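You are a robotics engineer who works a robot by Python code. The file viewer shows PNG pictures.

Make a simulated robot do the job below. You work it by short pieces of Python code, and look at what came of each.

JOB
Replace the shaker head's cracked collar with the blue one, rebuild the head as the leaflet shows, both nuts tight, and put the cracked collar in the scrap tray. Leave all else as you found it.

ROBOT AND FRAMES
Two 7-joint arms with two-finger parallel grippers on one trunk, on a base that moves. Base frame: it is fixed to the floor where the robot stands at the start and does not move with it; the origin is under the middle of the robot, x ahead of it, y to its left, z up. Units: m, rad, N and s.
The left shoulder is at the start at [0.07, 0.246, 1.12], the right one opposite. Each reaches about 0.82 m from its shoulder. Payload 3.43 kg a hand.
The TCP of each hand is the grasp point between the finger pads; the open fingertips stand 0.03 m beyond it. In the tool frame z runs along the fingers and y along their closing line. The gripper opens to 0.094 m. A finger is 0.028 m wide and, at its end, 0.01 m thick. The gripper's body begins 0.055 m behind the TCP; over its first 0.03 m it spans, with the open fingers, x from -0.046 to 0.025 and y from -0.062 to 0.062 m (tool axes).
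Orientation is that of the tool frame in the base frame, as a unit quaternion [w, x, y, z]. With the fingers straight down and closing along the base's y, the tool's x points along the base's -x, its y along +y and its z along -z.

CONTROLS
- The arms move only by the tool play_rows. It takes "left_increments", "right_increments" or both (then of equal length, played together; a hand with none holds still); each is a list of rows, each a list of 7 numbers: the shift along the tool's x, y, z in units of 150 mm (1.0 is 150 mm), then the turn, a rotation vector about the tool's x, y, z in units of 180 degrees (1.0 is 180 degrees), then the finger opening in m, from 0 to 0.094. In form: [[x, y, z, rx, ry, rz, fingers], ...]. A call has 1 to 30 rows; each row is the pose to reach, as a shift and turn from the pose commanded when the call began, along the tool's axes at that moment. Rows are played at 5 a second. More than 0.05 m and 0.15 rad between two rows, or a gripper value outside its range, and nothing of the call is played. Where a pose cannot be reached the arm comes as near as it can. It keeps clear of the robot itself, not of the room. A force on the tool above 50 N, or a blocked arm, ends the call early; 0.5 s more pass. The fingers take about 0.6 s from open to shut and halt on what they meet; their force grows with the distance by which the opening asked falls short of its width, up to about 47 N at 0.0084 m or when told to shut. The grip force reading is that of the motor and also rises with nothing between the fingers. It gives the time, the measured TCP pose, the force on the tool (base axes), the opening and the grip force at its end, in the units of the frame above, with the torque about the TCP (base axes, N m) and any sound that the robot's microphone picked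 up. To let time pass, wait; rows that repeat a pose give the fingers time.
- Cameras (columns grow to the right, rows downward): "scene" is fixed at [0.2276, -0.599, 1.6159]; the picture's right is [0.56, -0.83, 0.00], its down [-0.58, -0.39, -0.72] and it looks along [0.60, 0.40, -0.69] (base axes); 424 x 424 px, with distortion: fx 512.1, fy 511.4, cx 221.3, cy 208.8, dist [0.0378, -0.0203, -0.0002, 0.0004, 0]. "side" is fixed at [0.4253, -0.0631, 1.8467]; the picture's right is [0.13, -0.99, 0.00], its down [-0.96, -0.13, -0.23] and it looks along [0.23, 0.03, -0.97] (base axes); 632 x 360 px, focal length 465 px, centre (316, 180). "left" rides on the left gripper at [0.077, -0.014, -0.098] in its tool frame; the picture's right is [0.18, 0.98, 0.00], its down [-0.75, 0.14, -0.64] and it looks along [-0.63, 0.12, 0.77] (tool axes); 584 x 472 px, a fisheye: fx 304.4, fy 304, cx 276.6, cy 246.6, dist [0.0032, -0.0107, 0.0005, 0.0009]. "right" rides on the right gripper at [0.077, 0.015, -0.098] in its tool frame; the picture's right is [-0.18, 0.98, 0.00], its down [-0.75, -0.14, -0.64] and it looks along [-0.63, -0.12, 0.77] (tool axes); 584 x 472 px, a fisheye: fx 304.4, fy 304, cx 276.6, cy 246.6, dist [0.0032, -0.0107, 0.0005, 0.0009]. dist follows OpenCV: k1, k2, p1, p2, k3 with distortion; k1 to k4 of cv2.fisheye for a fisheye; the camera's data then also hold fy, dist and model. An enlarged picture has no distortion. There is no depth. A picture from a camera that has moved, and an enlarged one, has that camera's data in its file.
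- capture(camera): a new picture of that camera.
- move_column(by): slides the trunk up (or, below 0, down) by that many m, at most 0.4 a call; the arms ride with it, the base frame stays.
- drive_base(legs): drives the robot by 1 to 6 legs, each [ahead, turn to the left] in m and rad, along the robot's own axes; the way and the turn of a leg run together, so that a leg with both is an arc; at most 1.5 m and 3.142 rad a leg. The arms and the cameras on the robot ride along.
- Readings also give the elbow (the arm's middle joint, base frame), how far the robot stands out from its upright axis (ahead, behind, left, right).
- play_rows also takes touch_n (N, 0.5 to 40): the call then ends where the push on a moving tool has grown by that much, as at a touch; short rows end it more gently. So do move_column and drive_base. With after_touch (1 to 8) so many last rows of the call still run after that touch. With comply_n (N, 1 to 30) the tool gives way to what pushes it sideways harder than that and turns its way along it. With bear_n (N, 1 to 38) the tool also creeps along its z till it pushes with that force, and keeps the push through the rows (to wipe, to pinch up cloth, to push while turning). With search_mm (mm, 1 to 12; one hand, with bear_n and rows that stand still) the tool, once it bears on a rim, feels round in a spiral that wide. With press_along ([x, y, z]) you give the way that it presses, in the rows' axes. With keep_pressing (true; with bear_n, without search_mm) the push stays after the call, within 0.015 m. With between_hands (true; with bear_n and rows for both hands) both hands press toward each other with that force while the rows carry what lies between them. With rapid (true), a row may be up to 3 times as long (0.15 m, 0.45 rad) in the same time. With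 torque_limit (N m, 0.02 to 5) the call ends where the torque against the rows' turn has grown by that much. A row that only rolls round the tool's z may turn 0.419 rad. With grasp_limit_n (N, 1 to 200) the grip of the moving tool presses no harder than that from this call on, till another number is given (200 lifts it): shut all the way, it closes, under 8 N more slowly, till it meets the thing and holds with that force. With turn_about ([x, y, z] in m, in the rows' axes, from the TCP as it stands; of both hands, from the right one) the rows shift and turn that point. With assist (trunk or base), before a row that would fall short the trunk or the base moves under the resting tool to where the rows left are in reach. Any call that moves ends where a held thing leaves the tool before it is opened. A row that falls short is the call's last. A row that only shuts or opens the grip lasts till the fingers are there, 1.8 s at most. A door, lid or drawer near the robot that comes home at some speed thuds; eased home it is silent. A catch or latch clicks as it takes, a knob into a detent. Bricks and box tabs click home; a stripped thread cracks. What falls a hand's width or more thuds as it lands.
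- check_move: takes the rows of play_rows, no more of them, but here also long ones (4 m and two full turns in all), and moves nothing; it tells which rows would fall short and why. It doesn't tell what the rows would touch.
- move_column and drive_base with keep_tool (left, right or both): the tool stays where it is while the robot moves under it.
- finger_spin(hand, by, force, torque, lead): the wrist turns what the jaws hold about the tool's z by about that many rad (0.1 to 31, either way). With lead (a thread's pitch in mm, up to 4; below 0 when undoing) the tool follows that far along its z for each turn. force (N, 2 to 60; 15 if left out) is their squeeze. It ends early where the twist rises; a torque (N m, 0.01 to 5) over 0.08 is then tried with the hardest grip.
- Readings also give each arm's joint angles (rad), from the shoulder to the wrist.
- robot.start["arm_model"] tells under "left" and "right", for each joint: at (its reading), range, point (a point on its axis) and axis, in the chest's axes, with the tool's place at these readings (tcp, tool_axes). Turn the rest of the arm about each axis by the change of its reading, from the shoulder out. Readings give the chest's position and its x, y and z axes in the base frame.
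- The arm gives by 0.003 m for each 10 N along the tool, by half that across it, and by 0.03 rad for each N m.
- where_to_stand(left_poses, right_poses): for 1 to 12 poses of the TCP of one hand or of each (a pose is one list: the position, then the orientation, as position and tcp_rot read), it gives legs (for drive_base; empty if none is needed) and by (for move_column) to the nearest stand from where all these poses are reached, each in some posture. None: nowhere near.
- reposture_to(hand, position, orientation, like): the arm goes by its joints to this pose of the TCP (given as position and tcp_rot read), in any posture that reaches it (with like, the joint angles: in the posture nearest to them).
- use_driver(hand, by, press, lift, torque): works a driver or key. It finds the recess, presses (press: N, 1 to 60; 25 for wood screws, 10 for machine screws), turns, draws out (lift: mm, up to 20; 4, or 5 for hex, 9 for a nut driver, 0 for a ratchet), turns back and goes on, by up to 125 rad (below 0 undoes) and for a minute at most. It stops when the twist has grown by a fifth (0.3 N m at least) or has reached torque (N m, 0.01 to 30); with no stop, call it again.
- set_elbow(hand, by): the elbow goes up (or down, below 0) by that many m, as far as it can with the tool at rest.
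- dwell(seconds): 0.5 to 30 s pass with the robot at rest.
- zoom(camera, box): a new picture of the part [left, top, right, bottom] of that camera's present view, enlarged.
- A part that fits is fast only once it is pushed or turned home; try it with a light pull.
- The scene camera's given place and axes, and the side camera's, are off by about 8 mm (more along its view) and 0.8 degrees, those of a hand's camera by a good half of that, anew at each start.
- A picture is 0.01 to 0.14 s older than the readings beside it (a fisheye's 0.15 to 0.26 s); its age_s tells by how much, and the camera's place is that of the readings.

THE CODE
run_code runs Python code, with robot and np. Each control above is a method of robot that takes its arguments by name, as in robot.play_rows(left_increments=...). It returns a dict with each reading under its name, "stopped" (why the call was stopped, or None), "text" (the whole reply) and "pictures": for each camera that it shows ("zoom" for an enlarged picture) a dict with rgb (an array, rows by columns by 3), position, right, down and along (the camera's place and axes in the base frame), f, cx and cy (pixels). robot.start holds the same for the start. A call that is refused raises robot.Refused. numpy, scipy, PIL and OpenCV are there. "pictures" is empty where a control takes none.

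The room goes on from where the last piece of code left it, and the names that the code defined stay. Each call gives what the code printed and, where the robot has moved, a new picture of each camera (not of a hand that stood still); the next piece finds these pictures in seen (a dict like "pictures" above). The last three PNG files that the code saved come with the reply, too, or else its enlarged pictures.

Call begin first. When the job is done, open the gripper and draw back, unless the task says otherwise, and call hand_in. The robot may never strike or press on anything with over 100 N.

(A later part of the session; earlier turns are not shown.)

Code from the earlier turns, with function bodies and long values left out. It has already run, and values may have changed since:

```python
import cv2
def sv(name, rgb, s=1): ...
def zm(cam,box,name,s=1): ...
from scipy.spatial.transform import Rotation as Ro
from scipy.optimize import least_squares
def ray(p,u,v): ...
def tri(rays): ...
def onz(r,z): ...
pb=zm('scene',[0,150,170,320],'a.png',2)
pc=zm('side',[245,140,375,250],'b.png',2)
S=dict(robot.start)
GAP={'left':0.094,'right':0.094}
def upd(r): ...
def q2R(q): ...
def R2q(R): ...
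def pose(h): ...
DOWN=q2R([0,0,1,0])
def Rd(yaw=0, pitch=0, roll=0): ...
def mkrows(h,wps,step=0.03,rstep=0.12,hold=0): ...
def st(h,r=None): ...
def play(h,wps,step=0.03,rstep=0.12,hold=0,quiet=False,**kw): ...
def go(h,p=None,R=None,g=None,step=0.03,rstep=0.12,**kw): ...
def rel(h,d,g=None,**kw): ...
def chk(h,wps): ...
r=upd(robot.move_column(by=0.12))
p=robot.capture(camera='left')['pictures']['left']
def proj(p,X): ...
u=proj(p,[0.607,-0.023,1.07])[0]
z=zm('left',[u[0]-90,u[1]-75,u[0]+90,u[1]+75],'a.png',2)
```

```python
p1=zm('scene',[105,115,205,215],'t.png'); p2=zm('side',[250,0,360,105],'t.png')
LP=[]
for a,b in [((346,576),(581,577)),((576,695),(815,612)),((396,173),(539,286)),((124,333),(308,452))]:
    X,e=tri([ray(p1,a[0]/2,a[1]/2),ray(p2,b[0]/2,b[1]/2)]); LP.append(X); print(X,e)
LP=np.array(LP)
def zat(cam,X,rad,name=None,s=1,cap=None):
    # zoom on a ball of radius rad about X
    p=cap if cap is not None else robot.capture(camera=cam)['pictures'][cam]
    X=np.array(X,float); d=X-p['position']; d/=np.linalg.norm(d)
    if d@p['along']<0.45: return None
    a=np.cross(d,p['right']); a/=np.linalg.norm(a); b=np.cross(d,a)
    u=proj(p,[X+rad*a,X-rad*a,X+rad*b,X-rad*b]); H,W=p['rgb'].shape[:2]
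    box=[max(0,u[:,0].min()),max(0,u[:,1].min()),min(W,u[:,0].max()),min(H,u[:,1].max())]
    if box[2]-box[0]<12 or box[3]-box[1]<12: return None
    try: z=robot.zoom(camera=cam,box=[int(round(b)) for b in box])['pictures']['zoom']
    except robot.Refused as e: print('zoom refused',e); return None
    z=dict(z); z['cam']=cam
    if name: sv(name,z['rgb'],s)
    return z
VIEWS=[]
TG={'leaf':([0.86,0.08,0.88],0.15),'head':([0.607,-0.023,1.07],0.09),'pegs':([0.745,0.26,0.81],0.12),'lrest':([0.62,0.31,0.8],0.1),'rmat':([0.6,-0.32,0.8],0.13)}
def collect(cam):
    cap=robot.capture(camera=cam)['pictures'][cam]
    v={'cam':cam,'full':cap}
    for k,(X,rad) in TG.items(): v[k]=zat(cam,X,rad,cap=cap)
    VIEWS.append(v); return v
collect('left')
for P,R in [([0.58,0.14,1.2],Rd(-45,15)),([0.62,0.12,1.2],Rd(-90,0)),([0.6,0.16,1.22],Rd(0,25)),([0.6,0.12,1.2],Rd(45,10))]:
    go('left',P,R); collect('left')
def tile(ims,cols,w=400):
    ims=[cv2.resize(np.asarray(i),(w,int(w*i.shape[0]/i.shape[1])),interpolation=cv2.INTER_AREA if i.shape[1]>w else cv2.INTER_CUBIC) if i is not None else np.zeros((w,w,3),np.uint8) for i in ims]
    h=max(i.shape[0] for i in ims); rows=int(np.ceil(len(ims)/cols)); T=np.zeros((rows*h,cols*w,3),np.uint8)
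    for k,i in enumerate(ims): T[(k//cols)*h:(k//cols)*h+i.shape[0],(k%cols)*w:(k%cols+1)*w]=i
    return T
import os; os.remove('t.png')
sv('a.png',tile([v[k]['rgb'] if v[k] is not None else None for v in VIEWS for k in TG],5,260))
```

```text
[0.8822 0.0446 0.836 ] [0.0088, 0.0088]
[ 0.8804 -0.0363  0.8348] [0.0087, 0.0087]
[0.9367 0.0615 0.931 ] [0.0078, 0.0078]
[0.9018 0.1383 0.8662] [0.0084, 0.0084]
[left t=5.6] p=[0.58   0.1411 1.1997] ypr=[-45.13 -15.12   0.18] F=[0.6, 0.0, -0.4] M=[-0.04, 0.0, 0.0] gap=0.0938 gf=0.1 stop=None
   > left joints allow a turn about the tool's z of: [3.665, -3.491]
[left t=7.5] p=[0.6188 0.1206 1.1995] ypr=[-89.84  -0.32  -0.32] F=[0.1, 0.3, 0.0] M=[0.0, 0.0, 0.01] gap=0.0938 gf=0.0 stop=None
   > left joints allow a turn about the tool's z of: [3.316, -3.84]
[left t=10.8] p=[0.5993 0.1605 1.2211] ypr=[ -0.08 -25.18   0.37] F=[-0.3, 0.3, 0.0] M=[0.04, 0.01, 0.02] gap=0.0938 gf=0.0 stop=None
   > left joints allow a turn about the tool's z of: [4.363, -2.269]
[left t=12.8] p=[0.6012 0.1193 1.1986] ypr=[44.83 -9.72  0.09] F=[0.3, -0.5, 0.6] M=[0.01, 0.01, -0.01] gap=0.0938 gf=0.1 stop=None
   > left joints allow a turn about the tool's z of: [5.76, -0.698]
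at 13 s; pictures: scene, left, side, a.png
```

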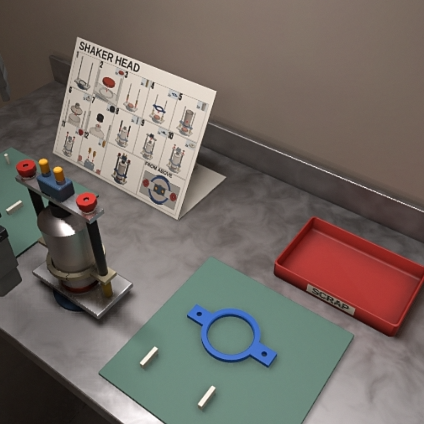

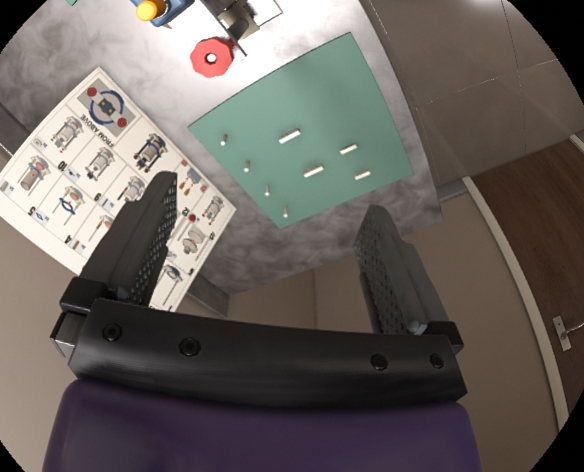

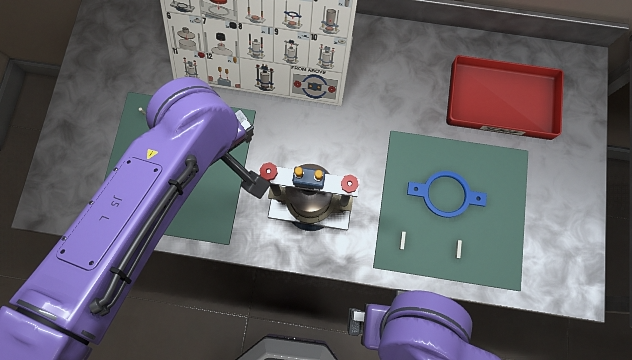

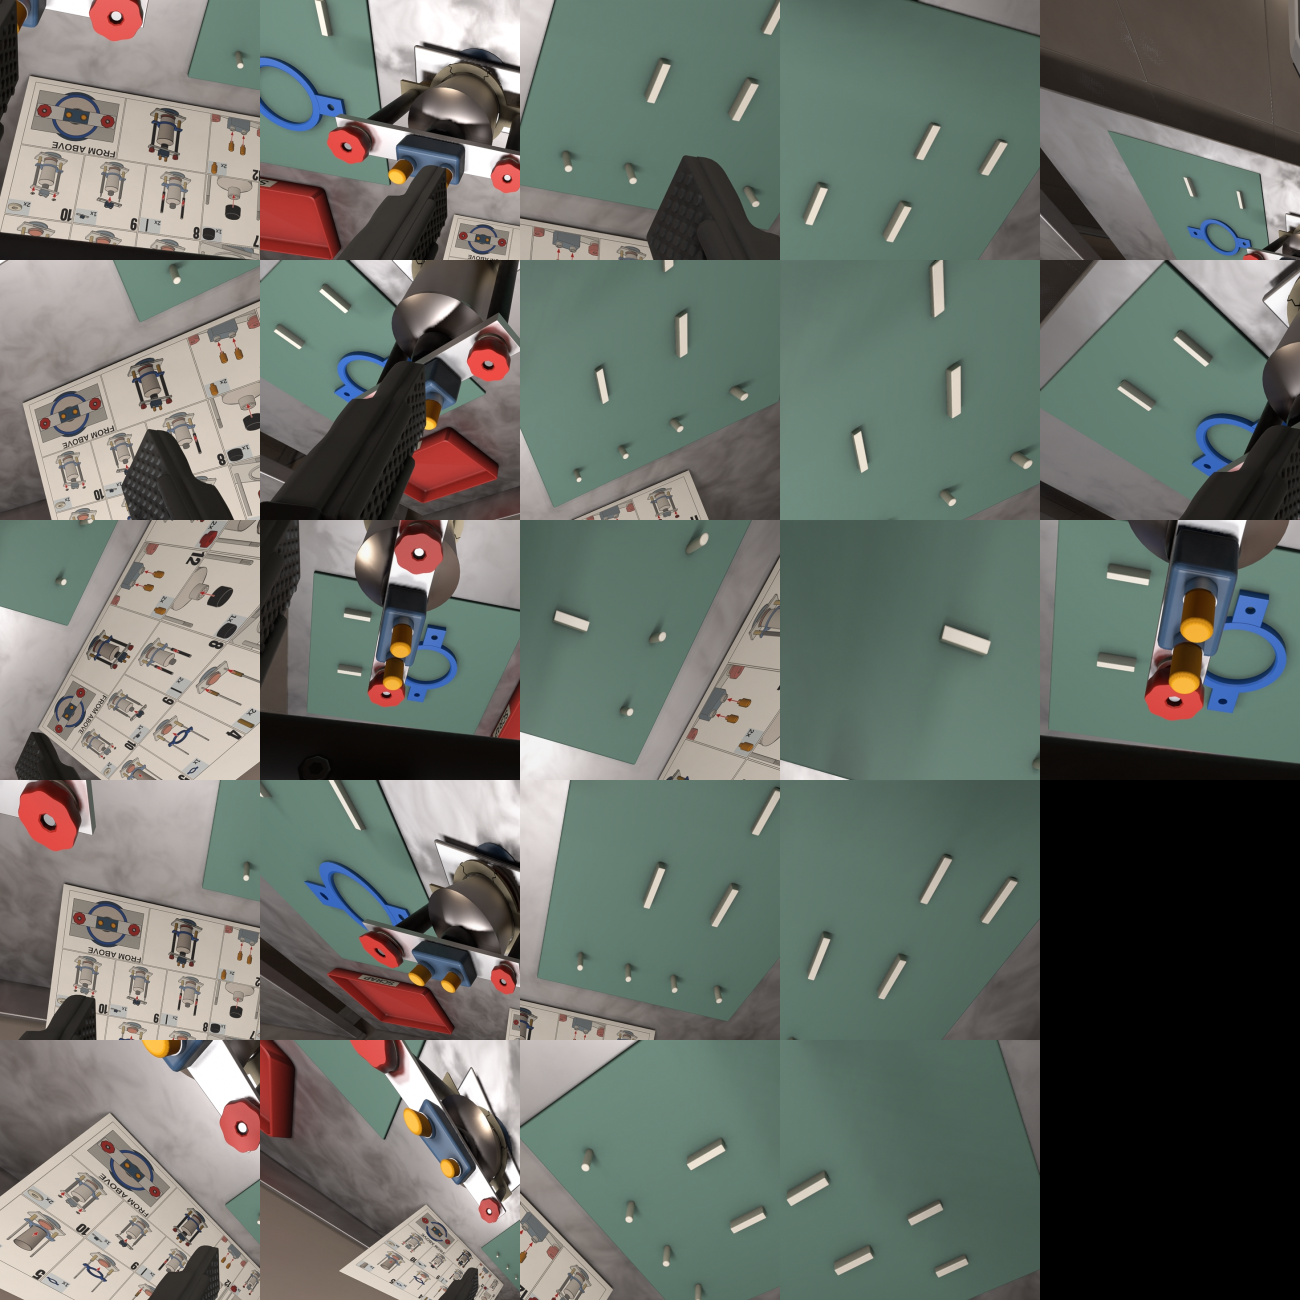

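```python
TG['leaf']=([0.9,0.08,0.87],0.13); TG['pegs']=([0.76,0.25,0.81],0.12)
go('left',[0.6,0.25,1.2],Rd(0,0))
for P,R in [([0.66,0.25,1.04],Rd(-30,10)),([0.66,0.26,1.08],Rd(-100,10))]:
    go('left',P,R); collect('left')
go('left',[0.6,0.3,1.2],Rd(-30,0)); go('left',[0.45,0.36,1.2],Rd(0,0))
for P,R in [([0.56,-0.1,1.22],Rd(0,0)),([0.58,-0.16,1.2],Rd(45,15)),([0.62,-0.15,1.2],Rd(90,0)),([0.6,-0.12,1.22],Rd(0,25)),([0.58,-0.08,1.22],Rd(-35,10))]:
    go('right',P,R); collect('right')
go('right',[0.58,-0.26,1.2],Rd(0,0))
for P,R in [([0.64,-0.26,1.04],Rd(20,10)),([0.62,-0.27,1.08],Rd(100,10))]:
    go('right',P,R); collect('right')
go('right',[0.55,-0.3,1.2],Rd(30,0)); go('right',[0.42,-0.36,1.2],Rd(0,0))
collect('scene'); collect('side')
sv('a.png',tile([v[k]['rgb'] if v[k] is not None else None for v in VIEWS[5:] for k in TG],10,160))
```

```text
[left t=14.8] p=[0.6001 0.2512 1.2005] ypr=[ 0.   -0.23 -0.11] F=[0.1, -0.5, -0.4] M=[-0.02, -0.02, 0.04] gap=0.0938 gf=0.2 stop=None
   > left joints allow a turn about the tool's z of: [4.712, -2.793]
[left t=16.7] p=[0.6598 0.2488 1.0398] ypr=[-30.29  -9.62   0.47] F=[0.3, 0.6, 0.1] M=[0.0, -0.03, 0.01] gap=0.0938 gf=0.0 stop=None
   > left joints allow a turn about the tool's z of: [3.316, -3.491]
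[left t=19.5] p=[0.6597 0.2602 1.0794] ypr=[-99.87 -10.33   0.16] F=[0.1, -0.3, -0.6] M=[0.0, -0.02, 0.02] gap=0.0938 gf=0.1 stop=None
   > left joints allow a turn about the tool's z of: [2.094, -4.363]
[left t=22.3] p=[0.5991 0.3009 1.2019] ypr=[-29.8    0.11  -0.03] F=[-0.4, -1.1, 0.2] M=[-0.01, -0.01, 0.0] gap=0.0938 gf=0.0 stop=None
   > left joints allow a turn about the tool's z of: [4.189, -3.316]
[left t=24.3] p=[0.4499 0.361  1.1986] ypr=[-0.46 -0.34  0.  ] F=[-0.3, -0.1, 0.0] M=[0.0, 0.0, -0.03] gap=0.0938 gf=0.0 stop=None
   > left joints allow a turn about the tool's z of: [4.363, -2.094]
[right t=26.3] p=[ 0.5575 -0.0998  1.2196] ypr=[0.   0.23 0.  ] F=[-0.2, 0.0, -0.5] M=[-0.04, 0.03, 0.0] gap=0.0941 gf=0.0 stop=None
   > right joints allow a turn about the tool's z of: [2.269, -5.061]
[right t=28.4] p=[ 0.5814 -0.1599  1.2003] ypr=[ 45.37 -15.17  -0.36] F=[-0.5, 1.1, 0.3] M=[-0.03, 0.01, 0.03] gap=0.0941 gf=0.1 stop=None
   > right joints allow a turn about the tool's z of: [3.665, -3.665]
[right t=30.5] p=[ 0.6197 -0.1511  1.1999] ypr=[89.68  0.08  0.24] F=[-1.4, 0.2, -1.1] M=[0.03, -0.01, 0.04] gap=0.0941 gf=0.1 stop=None
   > right joints allow a turn about the tool's z of: [4.014, -3.316]
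[right t=34.0] p=[ 0.5997 -0.1193  1.2212] ypr=[ -0.06 -25.18   0.25] F=[0.3, -0.1, -0.3] M=[0.03, 0.02, 0.03] gap=0.0941 gf=0.2 stop=None
   > right joints allow a turn about the tool's z of: [2.618, -4.538]
[right t=35.8] p=[ 0.5813 -0.0801  1.2206] ypr=[-34.78 -10.15  -0.19] F=[0.8, -0.6, -0.3] M=[0.01, 0.0, -0.03] gap=0.0941 gf=0.1 stop=None
   > right joints allow a turn about the tool's z of: [1.571, -5.76]
[right t=37.7] p=[ 0.579  -0.2601  1.1975] ypr=[ 0.11 -0.11  0.34] F=[-0.4, -0.7, 0.9] M=[0.02, -0.01, 0.0] gap=0.0941 gf=0.0 stop=None
   > right joints allow a turn about the tool's z of: [2.793, -4.887]
[right t=39.5] p=[ 0.6389 -0.2623  1.0403] ypr=[19.89 -9.66 -0.06] F=[0.8, -0.8, 1.1] M=[-0.01, -0.01, 0.01] gap=0.0941 gf=0.2 stop=None
   > right joints allow a turn about the tool's z of: [3.316, -3.665]
[right t=42.4] p=[ 0.6201 -0.2674  1.0809] ypr=[100.04  -9.92  -0.22] F=[-0.5, 0.1, -0.2] M=[0.01, 0.02, -0.02] gap=0.0941 gf=0.1 stop=None
   > right joints allow a turn about the tool's z of: [4.538, -2.269]
[right t=45.2] p=[ 0.5503 -0.3012  1.1988] ypr=[30.02 -0.08 -0.14] F=[0.2, 0.4, -0.1] M=[0.01, -0.02, -0.01] gap=0.0941 gf=0.0 stop=None
   > right joints allow a turn about the tool's z of: [3.491, -4.363]
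[right t=46.8] p=[ 0.4199 -0.3597  1.2002] ypr=[-0.23  0.11  0.11] F=[1.0, 0.2, 0.2] M=[0.02, 0.01, -0.01] gap=0.0941 gf=0.0 stop=None
   > right joints allow a turn about the tool's z of: [1.745, -4.538]
at 47 s; pictures: scene, right, left, side, a.png
```

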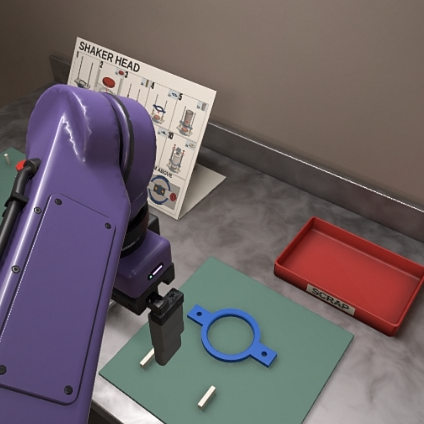

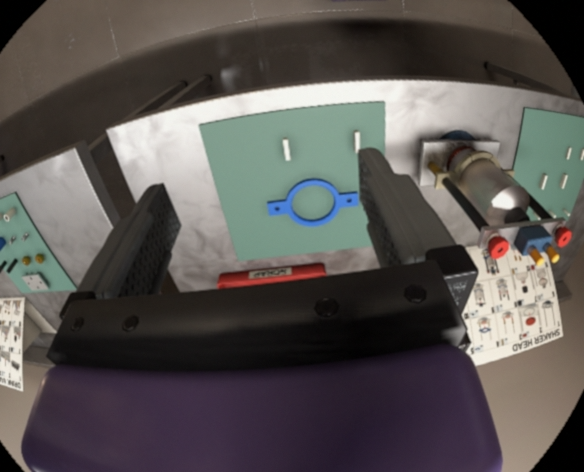

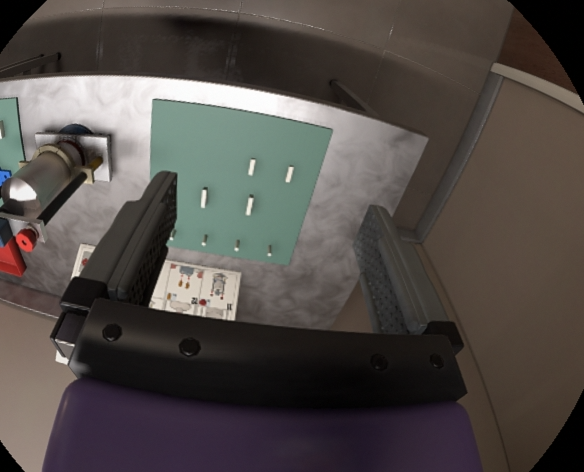

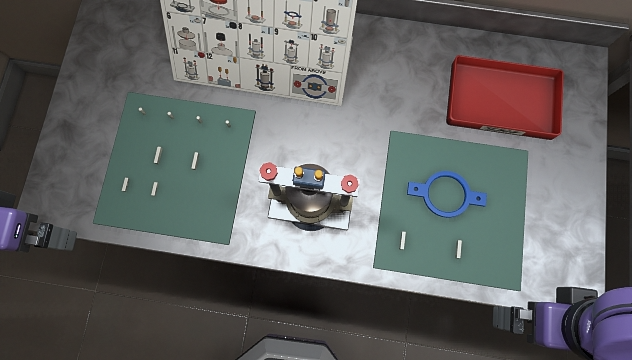

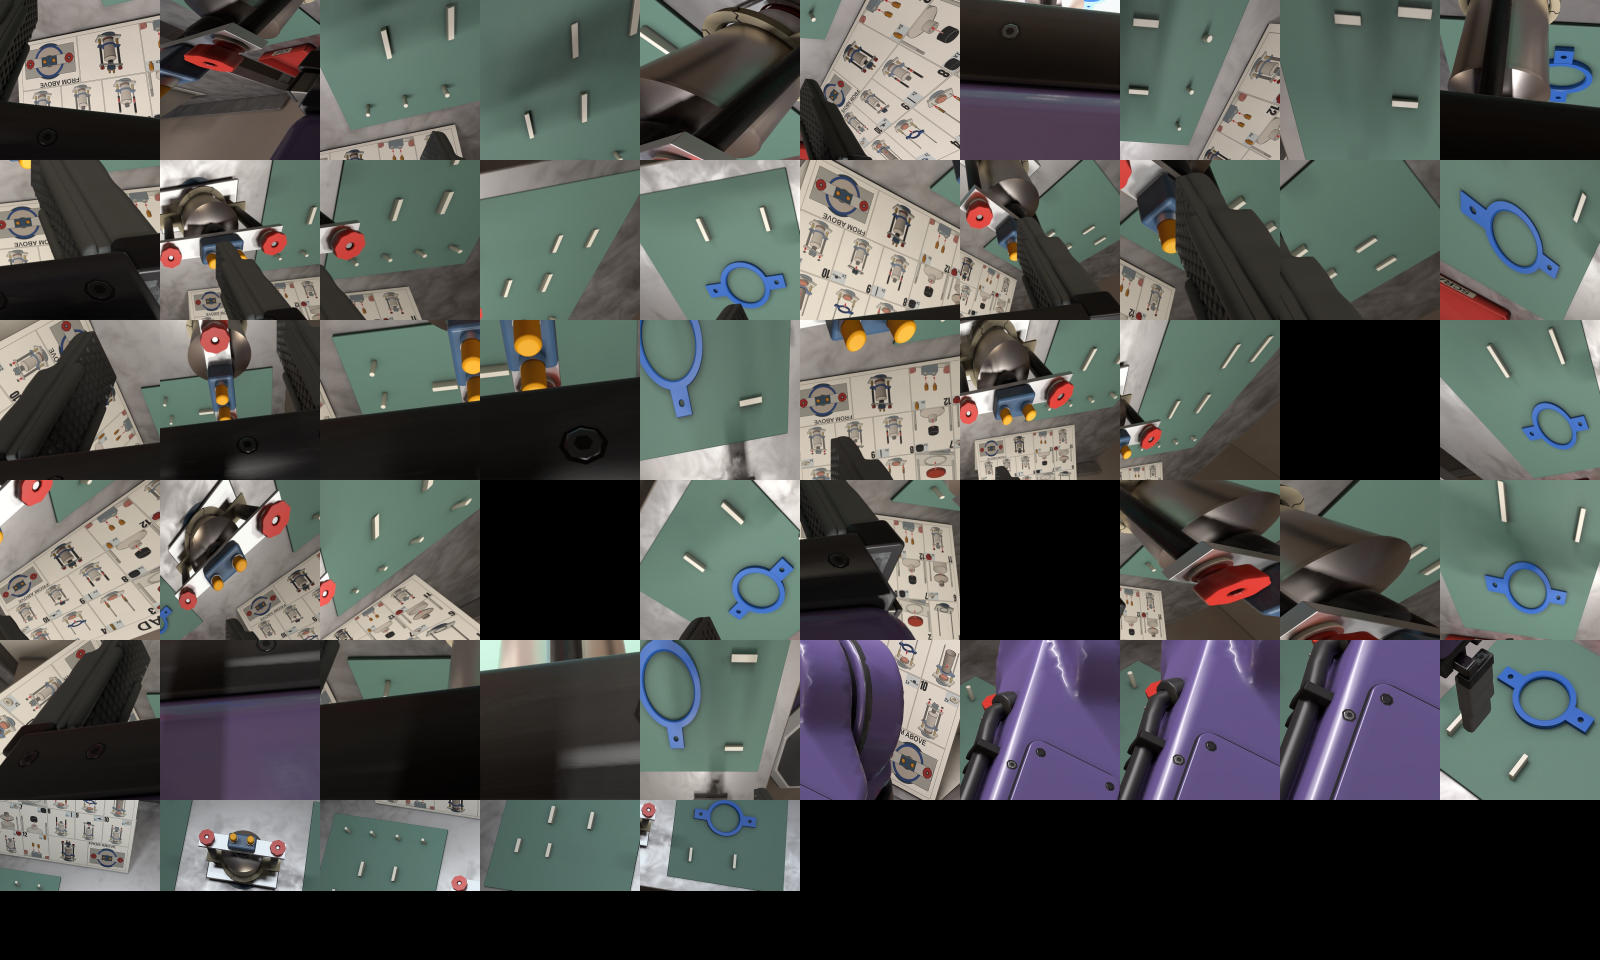

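```python
go('right',[0.36,-0.18,1.2],Rd(0,0))
VIEWS.pop(-2); collect('scene')
c0=LP.mean(0); n=np.linalg.svd(LP-c0)[2][2]; n*=-np.sign(n[0]); ex=np.cross([0,0,1],n); ex/=np.linalg.norm(ex); ey=np.cross(n,ex)*-1
print(c0,n,ex,ey)
def rect(p,c,ex,ey,w,h,res):
    a,b=np.meshgrid((np.arange(w)-w/2)*res,(np.arange(h)-h/2)*res)
    X=np.array(c)+a[...,None]*ex+b[...,None]*ey
    u=proj(p,X.reshape(-1,3)).reshape(h,w,2).astype(np.float32)
    return cv2.remap(p['rgb'],u[...,0],u[...,1],cv2.INTER_CUBIC)
cL=c0+np.array([0,0.03,0]); W,H,RES=700,500,0.0005
RE=[rect(v['leaf'],cL,ex,ey,W,H,RES) if v['leaf'] is not None else None for v in VIEWS]
sv('a.png',tile(RE,4,380))
```

```text
[right t=48.8] p=[ 0.3591 -0.1801  1.201 ] ypr=[-0.23  0.23 -0.12] F=[1.1, 0.0, 0.6] M=[-0.01, 0.0, -0.01] gap=0.0941 gf=0.0 stop=None
   > right joints allow a turn about the tool's z of: [1.571, -5.585]
[0.9003 0.052  0.867 ] [-0.8701  0.0185  0.4925] [-0.0213 -0.9998  0.    ] [-0.4924  0.0105 -0.8703]
at 49 s; pictures: scene, right, side, a.png
```

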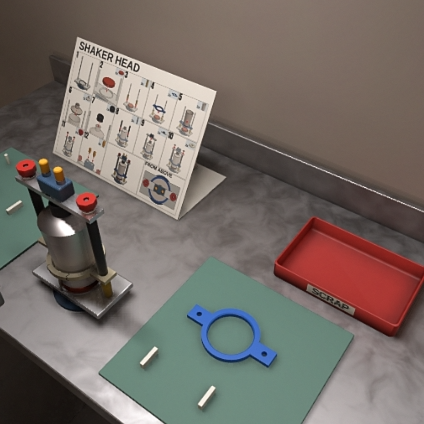

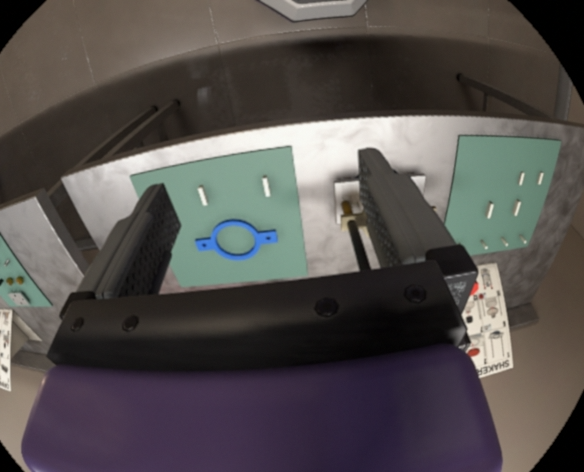

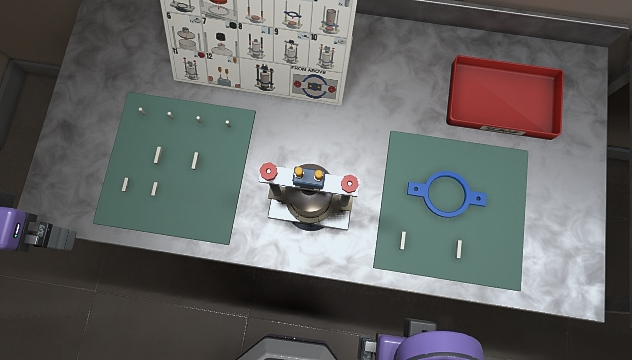

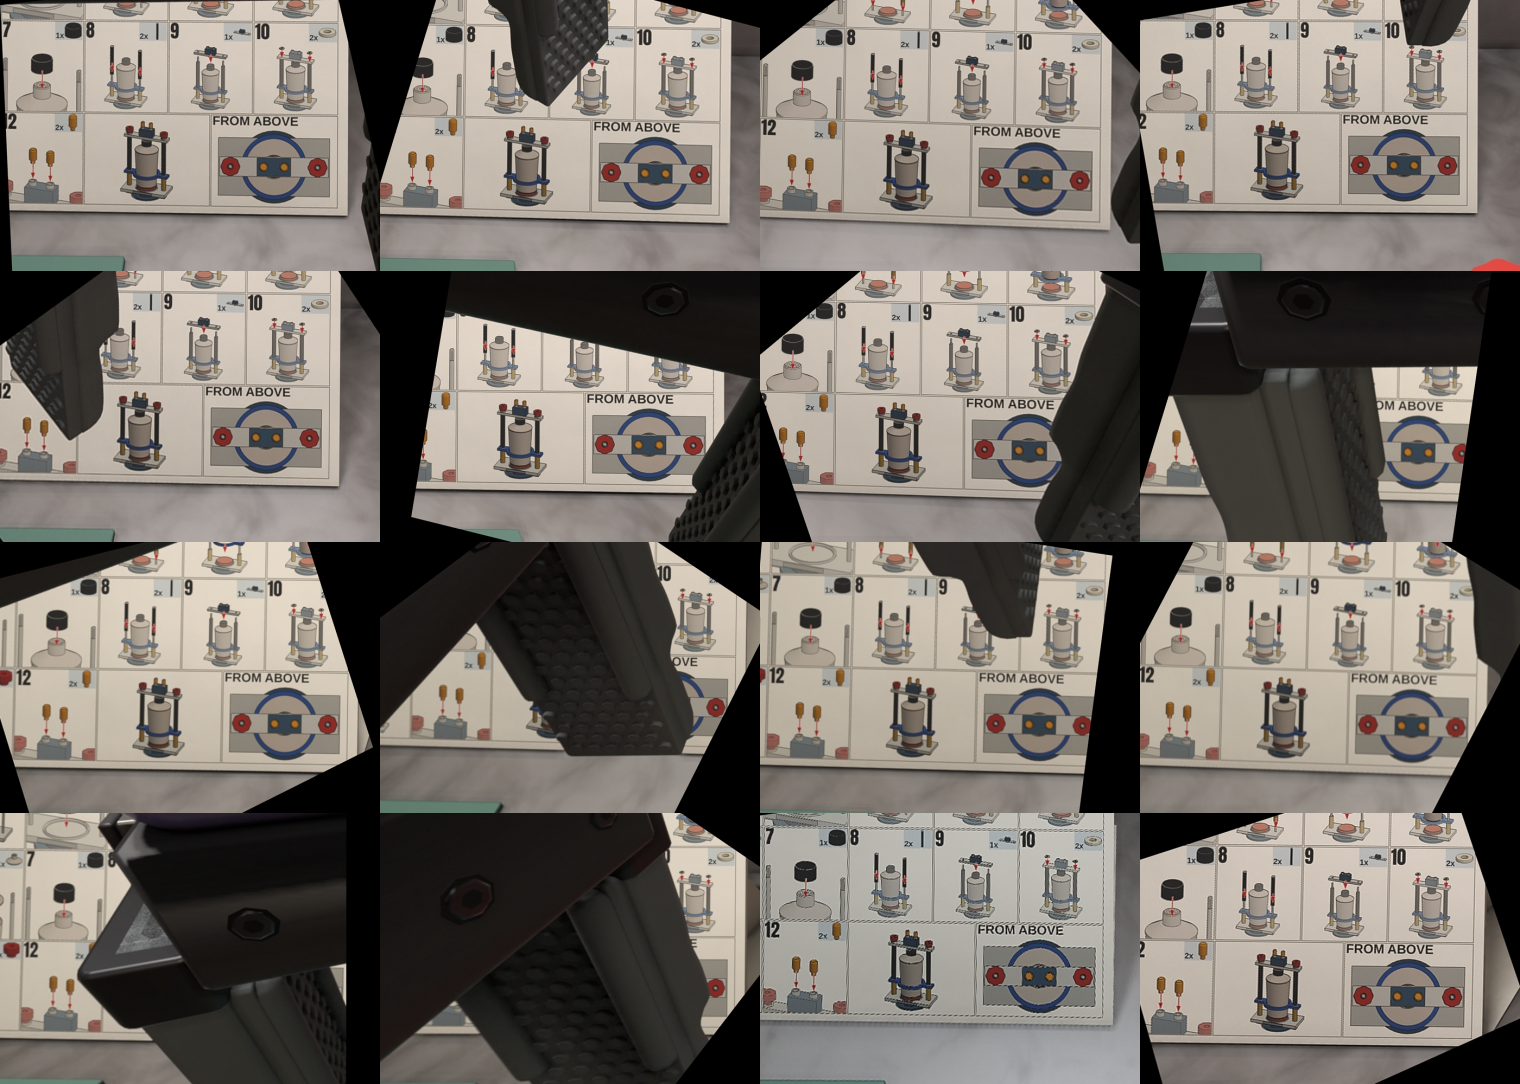

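```python
G=[cv2.GaussianBlur(cv2.cvtColor(r,cv2.COLOR_RGB2GRAY),(0,0),1.0).astype(np.float32) for r in RE]
ref=G[-1]; mask=np.zeros_like(ref,np.uint8); mask[40:400,90:600]=255
pts=cv2.goodFeaturesToTrack(ref,40,0.03,35,mask=mask,blockSize=15).reshape(-1,2).astype(int)
OBS=[] # view idx, point name, direction in nominal camera axes
def camR(p): return np.array([p['right'],p['down'],p['along']]).T
def orth(M): U,_,V=np.linalg.svd(M); return U@V
PT={}
hw=24
for j,(x,y) in enumerate(pts):
    T=ref[y-hw:y+hw+1,x-hw:x+hw+1]; PT['L%d'%j]=cL+(x-W/2)*RES*ex+(y-H/2)*RES*ey
    for i,g in enumerate(G):
        x0,y0=max(0,x-hw-50),max(0,y-hw-50)
        m=cv2.matchTemplate(g[y0:y+hw+51,x0:x+hw+51],T,cv2.TM_CCOEFF_NORMED); _,mx,_,(a,b)=cv2.minMaxLoc(m)
        if mx<0.9 or a in(0,m.shape[1]-1) or b in(0,m.shape[0]-1): continue
        da=0.5*(m[b,a-1]-m[b,a+1])/(m[b,a-1]-2*mx+m[b,a+1]); db=0.5*(m[b-1,a]-m[b+1,a])/(m[b-1,a]-2*mx+m[b+1,a])
        X=cL+(x0+a+da+hw-W/2)*RES*ex+(y0+b+db+hw-H/2)*RES*ey
        p=VIEWS[i]['leaf']; d=camR(p).T@(X-p['position']); OBS.append((i,'L%d'%j,d/np.linalg.norm(d)))
print(len(pts),np.bincount([o[0] for o in OBS]))
CAMS=['left','right','scene','side']
CAL={c:np.zeros(6) for c in CAMS}
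def BA(OBS,PT,verbose=True):
    names=sorted({o[1] for o in OBS}); names=[n for n in names if sum(o[1]==n for o in OBS)>=3]; O=[o for o in OBS if o[1] in names]
    nv=len(VIEWS); vi=np.array([o[0] for o in O]); pi=np.array([names.index(o[1]) for o in O]); D=np.array([o[2] for o in O])
    ci=np.array([CAMS.index(v['cam']) for v in VIEWS]); R0=np.array([orth(camR(v['full'])) for v in VIEWS]); P0=np.array([v['full']['position'] for v in VIEWS])
    hand=(ci<2)
    sc=np.array([[.004]*3+[.008]*3]*2+[[.008]*3+[.014]*3]*2)
    sv_=np.where(hand[:,None],np.array([.0004]*3+[.0012]*3),1e-5)
    def f(x,raw=False):
        c=x[:24].reshape(4,6); e=x[24:24+6*nv].reshape(nv,6); X=x[24+6*nv:].reshape(-1,3)
        t=c[ci]+e; R=R0@Ro.from_rotvec(t[:,3:]).as_matrix(); P=P0+np.einsum('nij,nj->ni',R0,t[:,:3])
        d=np.einsum('nji,nj->ni',R[vi],X[pi]-P[vi]); L=np.linalg.norm(d,axis=1,keepdims=True); r=(d/L-D)
        if raw: return r*L
        r=r/0.0004; nr=np.linalg.norm(r,axis=1,keepdims=True); r=r/np.sqrt(np.sqrt(1+(nr/2)**2))/np.sqrt(np.sqrt(1+(nr/6)**2))
        return np.r_[r.ravel(),(c/sc).ravel(),(e/sv_).ravel()]
    x0=np.r_[np.array([CAL[c] for c in CAMS]).ravel(),np.zeros(6*nv),np.array([PT[n] for n in names]).ravel()]
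    s=least_squares(f,x0,x_scale=1e-3,method='lm',max_nfev=6000); x=s.x
    cov=np.linalg.inv(s.jac.T@s.jac); sd=np.sqrt(np.diag(cov))
    for k,c in enumerate(CAMS): CAL[c]=x[6*k:6*k+6].copy(); print(c,np.round(CAL[c]*1000,2),'+-',np.round(sd[6*k:6*k+6]*1000,2))
    e=x[24:24+6*nv].reshape(nv,6); print('view errs rms',np.sqrt((e[hand]**2).mean(0))*1000)
    for k,n in enumerate(names): PT[n]=x[24+6*nv+3*k:27+6*nv+3*k].copy()
    r=np.linalg.norm(f(x,True),axis=1); print('res mm median',np.median(r)*1000,'90%',np.percentile(r,90)*1000,'max',r.max()*1000)
    return O,r,e
import time; t0=time.time(); O,r,e=BA(OBS,PT); print(time.time()-t0)
```

```text
40 [40 33 40 36 34 23 33  6 36  6 33 38  0  5 40 40]
left [-0.94 -2.31 -7.58 -2.74 14.97 -3.5 ] +- [0.52 1.01 0.95 0.86 1.39 1.27]
right [ 4.76  8.61 -3.12 -6.99  9.83 -9.97] +- [0.9  1.18 0.94 1.28 1.61 1.3 ]
scene [-0.84 -1.76  5.44  6.63  7.37 -4.73] +- [3.11 3.16 2.51 2.68 2.73 1.75]
side [-7.01  2.46 -7.66  0.3  -3.04  1.15] +- [2.97 3.02 1.93 2.75 2.56 2.02]
view errs rms [0.4018 0.2358 0.6003 1.2694 3.2924 2.4657]
res mm median 0.08202544222487092 90% 0.18906578242652514 max 6.932369821406205
2.8506200313568115
at 49 s; pictures: none, as the robot has not moved
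```

```python
def fix(p,cam=None):
    cam=cam or p['cam']; c=CAL[cam]; q=dict(p); R=orth(camR(p))@Ro.from_rotvec(c[3:]).as_matrix()
    q['position']=np.array(p['position'])+R@c[:3]; q['right'],q['down'],q['along']=R.T; return q
sd_=fix(VIEWS[-2]['full'],'side')
# rough positions from the side picture
ZT=0.795
init={'peg1':((227,122),ZT+.03),'peg2':((198,118),ZT+.03),'peg3':((169,113),ZT+.03),'peg4':((140,109),ZT+.03),
'rA':((195,160),ZT+.015),'rB':((157,154),ZT+.015),'rC':((154,188),ZT+.015),'rD':((124,184),ZT+.015),'rE':((403,240),ZT+.015),'rF':((459,248),ZT+.015),
'nutL':((268,171),1.07),'nutR':((350,183),1.07),'holeL':((415,189),ZT+.008),'holeR':((478,199),ZT+.008)}
for k,(u,z) in init.items(): PT[k]=onz(ray(sd_,*u),z); print(k,PT[k])
def topview(p,X,half,res=0.0002):
    n=int(2*half/res); return rect(p,X,np.array([0,-1.,0]),np.array([-1.,0,0]),n,n,res)
def bestpic(v,X):
    best=None
    for k in TG:
        p=v.get(k)
        if p is None: continue
        q=fix(p); 
        if (X-q['position'])@q['along']<=0: continue
        u=proj(q,X)[0]; H_,W_=p['rgb'].shape[:2]
        if 25<u[0]<W_-25 and 25<u[1]<H_-25 and (best is None or p['f']>best['f']): best=p
    return best
ims=[]
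for k in init:
    for v in VIEWS:
        p=bestpic(v,PT[k]); ims.append(None if p is None else topview(fix(p),PT[k],0.025,0.0005))
sv('a.png',tile(ims,len(VIEWS),100))
```

```text
peg1 [0.778  0.2037 0.825 ]
peg2 [0.7791 0.2731 0.825 ]
peg3 [0.7827 0.3434 0.825 ]
peg4 [0.7839 0.4136 0.825 ]
rA [0.6809 0.2654 0.81  ]
rB [0.6839 0.3565 0.81  ]
rC [0.6029 0.3464 0.81  ]
rD [0.6033 0.4171 0.81  ]
rE [ 0.5572 -0.2318  0.81  ]
rF [ 0.5555 -0.357   0.81  ]
nutL [0.6126 0.0551 1.07  ]
nutR [ 0.6095 -0.089   1.07  ]
holeL [ 0.679  -0.2505  0.803 ]
holeR [ 0.674  -0.3959  0.803 ]
at 49 s; pictures: a.png
```

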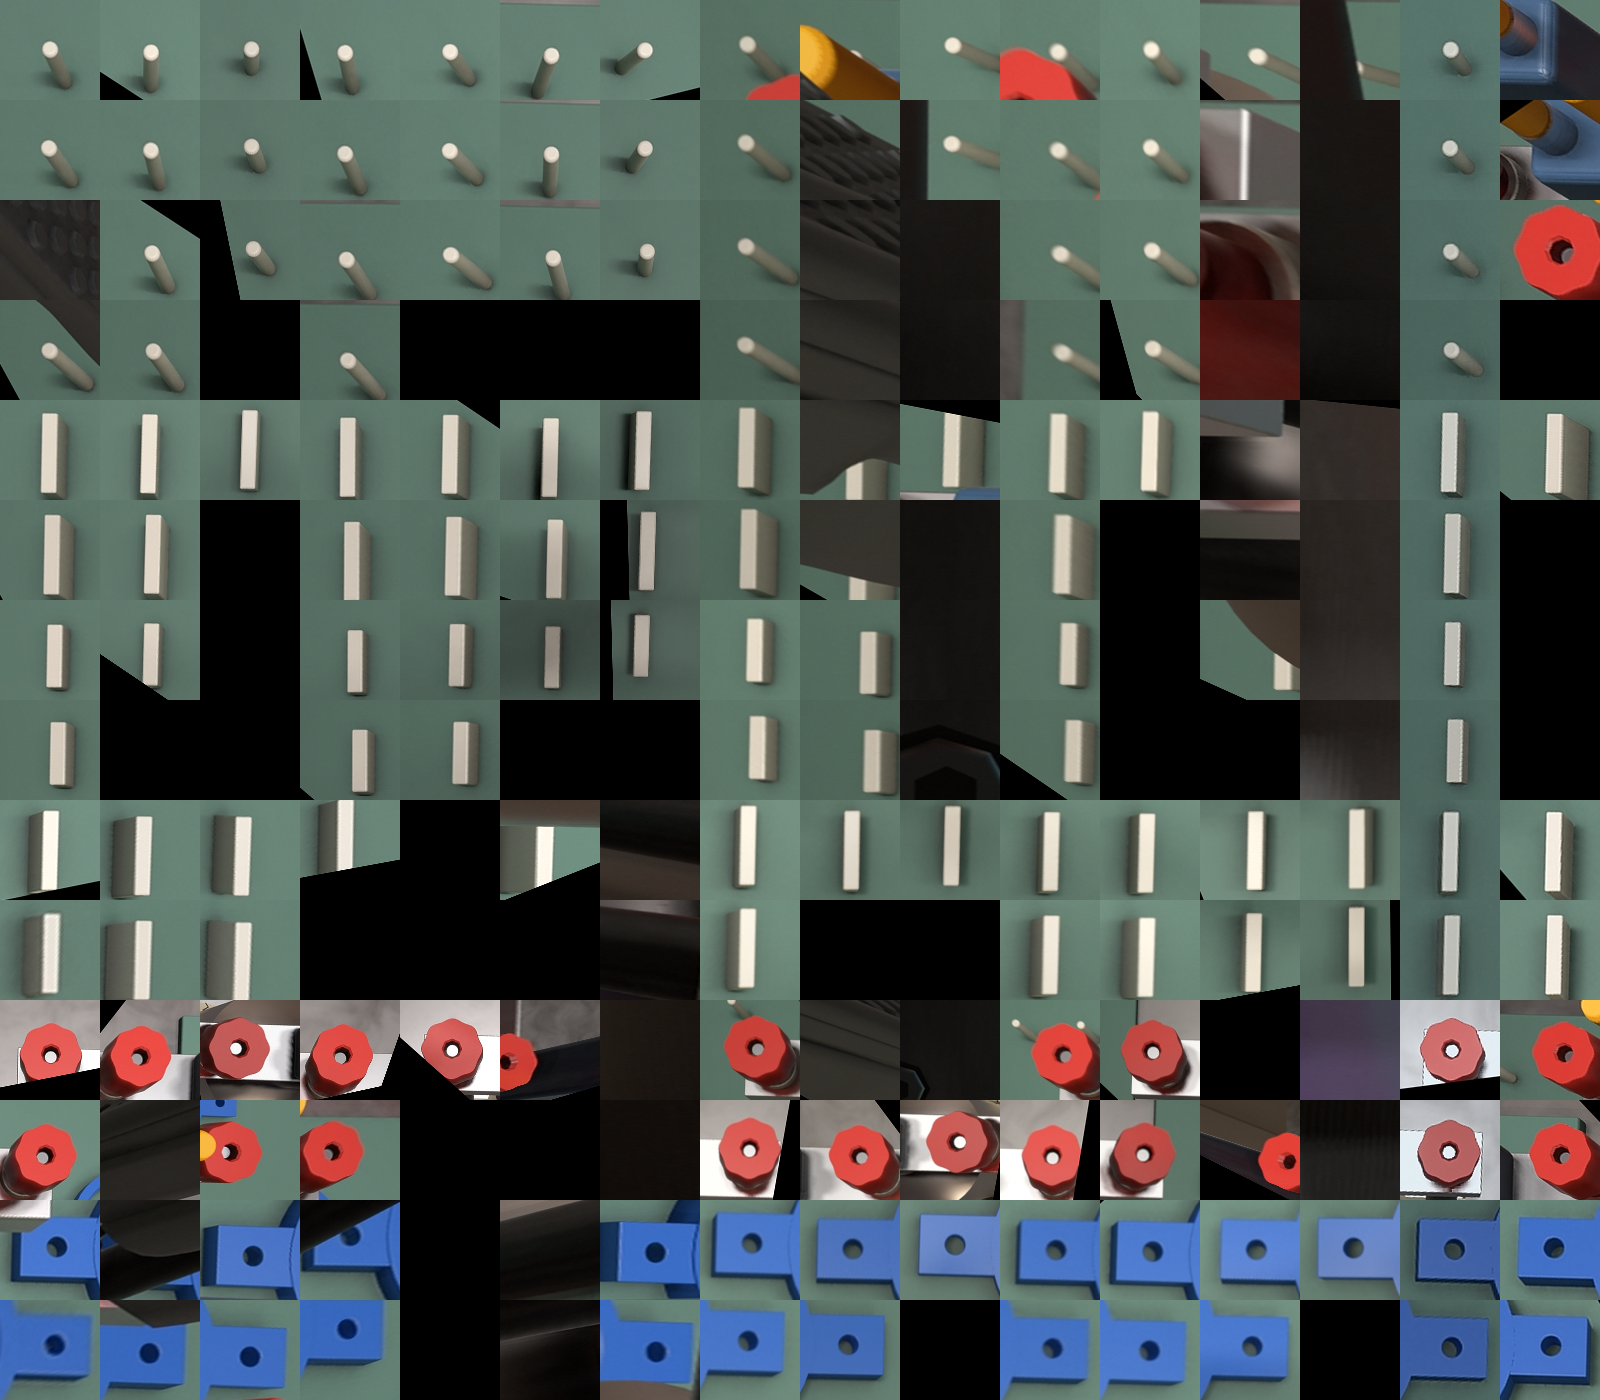

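```python
from scipy import ndimage as ndi
def detect(kind,im,res):
    im=im.astype(np.float32); n=im.shape[0]
    if kind in('peg','rest'):
        g=im[...,0]*((im[...,0]-im[...,2])<45); top=np.percentile(g,99.3 if kind=='peg' else 97)
        if top<150: return None
        m=g>top*0.85; A=(35,75) if kind=='peg' else (200,360)
    else:
        if kind=='nut':
            s=im[...,0]*((im[...,0]-im[...,1])>45)
        else: s=im[...,2]*((im[...,2]-im[...,0])>50)
        top=np.percentile(s,85)
        if top<100: return None
        b=s>top*0.8; m=ndi.binary_fill_holes(b)&~b; A=(55,110)
    lab,k=ndi.label(m); out=[]
    for i in range(1,k+1):
        mm=lab==i; a=mm.sum()*(res*1000)**2
        if A[0]<a<A[1] and not(mm[0].any() or mm[-1].any() or mm[:,0].any() or mm[:,-1].any()):
            y,x=ndi.center_of_mass(mm); out.append((np.hypot(x-n/2,y-n/2),x,y,a))
    return min(out)[1:] if out else None
OBS2=[]
for k in init:
    kind='peg' if k.startswith('peg') else 'nut' if k.startswith('nut') else 'hole' if k.startswith('hole') else 'rest'
    As=[]
    for i,v in enumerate(VIEWS):
        p=bestpic(v,PT[k])
        if p is None: continue
        q=fix(p); res=0.0002; im=topview(q,PT[k],0.03,res); d=detect(kind,im,res)
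        if d is None: continue
        n=im.shape[0]; X=PT[k]+np.array([-(d[1]-n/2)*res,-(d[0]-n/2)*res,0]); dd=camR(q).T@(X-q['position'])
        OBS2.append((i,k,dd/np.linalg.norm(dd))); As.append((i,int(d[2])))
    print(k,As)
import inspect
def BA(OBS,PT,sp=.0005,sr=.003):
    names=sorted({o[1] for o in OBS}); names=[n for n in names if sum(o[1]==n for o in OBS)>=3]; O=[o for o in OBS if o[1] in names]
    nv=len(VIEWS); vi=np.array([o[0] for o in O]); pi=np.array([names.index(o[1]) for o in O]); D=np.array([o[2] for o in O])
    ci=np.array([CAMS.index(v['cam']) for v in VIEWS]); R0=np.array([orth(camR(v['full'])) for v in VIEWS]); P0=np.array([v['full']['position'] for v in VIEWS])
    hand=(ci<2)
    sc=np.array([[.004]*3+[.008]*3]*2+[[.008]*3+[.014]*3]*2)
    sv_=np.where(hand[:,None],np.array([sp]*3+[sr]*3),1e-5)
    def f(x,raw=False):
        c=x[:24].reshape(4,6); e=x[24:24+6*nv].reshape(nv,6); X=x[24+6*nv:].reshape(-1,3)
        t=c[ci]+e; R=R0@Ro.from_rotvec(t[:,3:]).as_matrix(); P=P0+np.einsum('nij,nj->ni',R0,t[:,:3])
        d=np.einsum('nji,nj->ni',R[vi],X[pi]-P[vi]); L=np.linalg.norm(d,axis=1,keepdims=True); r=(d/L-D)
        if raw: return r*L
        r=r/0.0004; nr=np.linalg.norm(r,axis=1,keepdims=True); r=r/np.sqrt(np.sqrt(1+(nr/2)**2))/np.sqrt(np.sqrt(1+(nr/12)**2))
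        return np.r_[r.ravel(),(c/sc).ravel(),(e/sv_).ravel()]
    x0=np.r_[np.array([CAL[c] for c in CAMS]).ravel(),np.zeros(6*nv),np.array([PT[n] for n in names]).ravel()]
    s=least_squares(f,x0,x_scale=1e-3,method='lm',max_nfev=20000); x=s.x
    cov=np.linalg.inv(s.jac.T@s.jac); sd=np.sqrt(np.diag(cov))
    for k,c in enumerate(CAMS): CAL[c]=x[6*k:6*k+6].copy(); print(c,np.round(CAL[c]*1000,2),'+-',np.round(sd[6*k:6*k+6]*1000,2))
    e=x[24:24+6*nv].reshape(nv,6); print('view errs rms',np.sqrt((e[hand]**2).mean(0))*1000)
    for k,n in enumerate(names): PT[n]=x[24+6*nv+3*k:27+6*nv+3*k].copy()
    r=np.linalg.norm(f(x,True),axis=1); print('res mm median',np.median(r)*1000,'90%',np.percentile(r,90)*1000,'max',r.max()*1000)
    return O,r,e
O,r,e=BA(OBS+OBS2,PT)
print([(o[0],o[1],round(x*1000,1)) for o,x in zip(O,r) if x>0.0006])
print(np.round(e*1000,2))
for k in init: print(k,PT[k])
```

```text
peg1 [(0, 41), (1, 40), (2, 40), (3, 40), (4, 41), (5, 39), (6, 39), (7, 40), (9, 40), (10, 40), (11, 40), (12, 43), (14, 41)]
peg2 [(0, 41), (1, 40), (2, 41), (3, 41), (4, 41), (5, 40), (6, 39), (7, 41), (9, 41), (10, 40), (11, 40), (14, 41)]
peg3 [(1, 41), (2, 42), (3, 41), (4, 41), (5, 40), (6, 39), (7, 41), (10, 42), (11, 41), (14, 42)]
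peg4 [(0, 42), (1, 42), (3, 42), (7, 43), (10, 44), (11, 43), (14, 42)]
rA [(0, 283), (1, 282), (2, 274), (3, 279), (4, 283), (5, 275), (6, 264), (7, 282), (9, 265), (10, 274), (11, 280), (14, 286), (15, 290)]
rB [(0, 287), (1, 283), (3, 283), (4, 284), (5, 281), (6, 268), (7, 288), (10, 276), (14, 288)]
rC [(0, 221), (1, 217), (3, 217), (4, 220), (6, 206), (7, 222), (8, 219), (10, 214), (14, 225)]
rD [(0, 223), (3, 220), (4, 221), (7, 226), (8, 223), (10, 220), (14, 226)]
rE [(0, 280), (1, 278), (2, 276), (3, 249), (5, 213), (7, 272), (8, 268), (9, 278), (10, 267), (11, 272), (12, 263), (13, 271), (14, 276), (15, 282)]
rF [(0, 272), (1, 282), (2, 279), (7, 270), (10, 269), (11, 272), (12, 268), (13, 282), (14, 278), (15, 282)]
nutL [(0, 66), (1, 61), (2, 69), (3, 60), (4, 64), (7, 62), (10, 55), (11, 64), (14, 73), (15, 61)]
nutR [(0, 65), (2, 59), (3, 61), (7, 65), (8, 59), (9, 66), (10, 60), (11, 63), (14, 74), (15, 63)]
holeL [(0, 88), (2, 87), (6, 89), (7, 86), (8, 87), (9, 88), (10, 86), (11, 86), (12, 86), (13, 88), (14, 89), (15, 87)]
holeR [(0, 86), (1, 84), (2, 85), (3, 83), (6, 87), (7, 85), (8, 83), (10, 84), (11, 85), (12, 84), (14, 88), (15, 87)]
left [-0.83 -2.02 -3.35  1.59 15.05 -5.51] +- [0.35 0.77 0.69 1.32 1.51 1.51]
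right [ 6.15  7.5  -0.01 -5.36  6.02 -9.81] +- [0.36 0.77 0.69 1.36 1.48 1.54]
scene [-0.02 -1.89  9.16  5.09  6.71 -6.28] +- [1.27 1.3  1.29 1.16 1.28 1.29]
side [-6.37 -0.41 -2.12 -2.07 -3.22 -1.12] +- [0.97 1.07 1.21 1.23 1.09 1.35]
view errs rms [0.3875 0.6736 0.7964 2.0553 5.655  4.9   ]
res mm median 0.05572169460603639 90% 0.14287868602049505 max 2.118459964260801
[(9, 'rA', np.float64(1.5)), (3, 'rE', np.float64(2.1))]
[[ -0.29   0.77   2.26   2.49  -0.51   1.91]
 [  0.33  -0.7   -0.47  -2.67   3.83  -3.92]
 [  0.1   -0.31  -0.93  -3.28   6.07  -7.72]
 [ -0.13   0.81   0.07   4.82 -11.04   9.18]
 [ -0.12  -1.32  -1.06  -0.96  -3.16   2.35]
 [  0.66   0.37   0.24   0.96   2.4    0.3 ]
 [ -0.57   0.34  -0.16  -1.14   4.52  -2.87]
 [  0.33  -1.05  -0.19   0.98  -0.92  -3.45]
 [ -0.45   0.91  -0.49  -0.26  -2.9    1.74]
 [  0.53  -0.45   0.73   0.79   3.    -3.31]
 [ -0.44   0.49  -0.38   1.31   6.21  -1.47]
 [ -0.42  -0.13   0.58  -1.78   6.57  -5.26]
 [  0.27   0.33   0.18  -1.42   0.61   0.19]
 [  0.28   0.02  -0.42  -0.39 -11.73  10.18]
 [ -0.    -0.    -0.    -0.    -0.    -0.  ]
 [ -0.    -0.     0.     0.     0.    -0.  ]]
peg1 [0.7793 0.2034 0.8198]
peg2 [0.7811 0.2733 0.8196]
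peg3 [0.7829 0.3432 0.8194]
peg4 [0.7849 0.4133 0.819 ]
rA [0.6811 0.2658 0.8042]
rB [0.6833 0.3557 0.8039]
rC [0.6033 0.3477 0.7981]
rD [0.605  0.4177 0.7978]
rE [ 0.559  -0.2323  0.8047]
rF [ 0.5559 -0.358   0.8048]
nutL [0.616  0.055  1.0612]
nutR [ 0.6125 -0.0885  1.061 ]
holeL [ 0.6812 -0.2523  0.8003]
holeR [ 0.6774 -0.3958  0.8007]
at 49 s; pictures: none, as the robot has not moved
```

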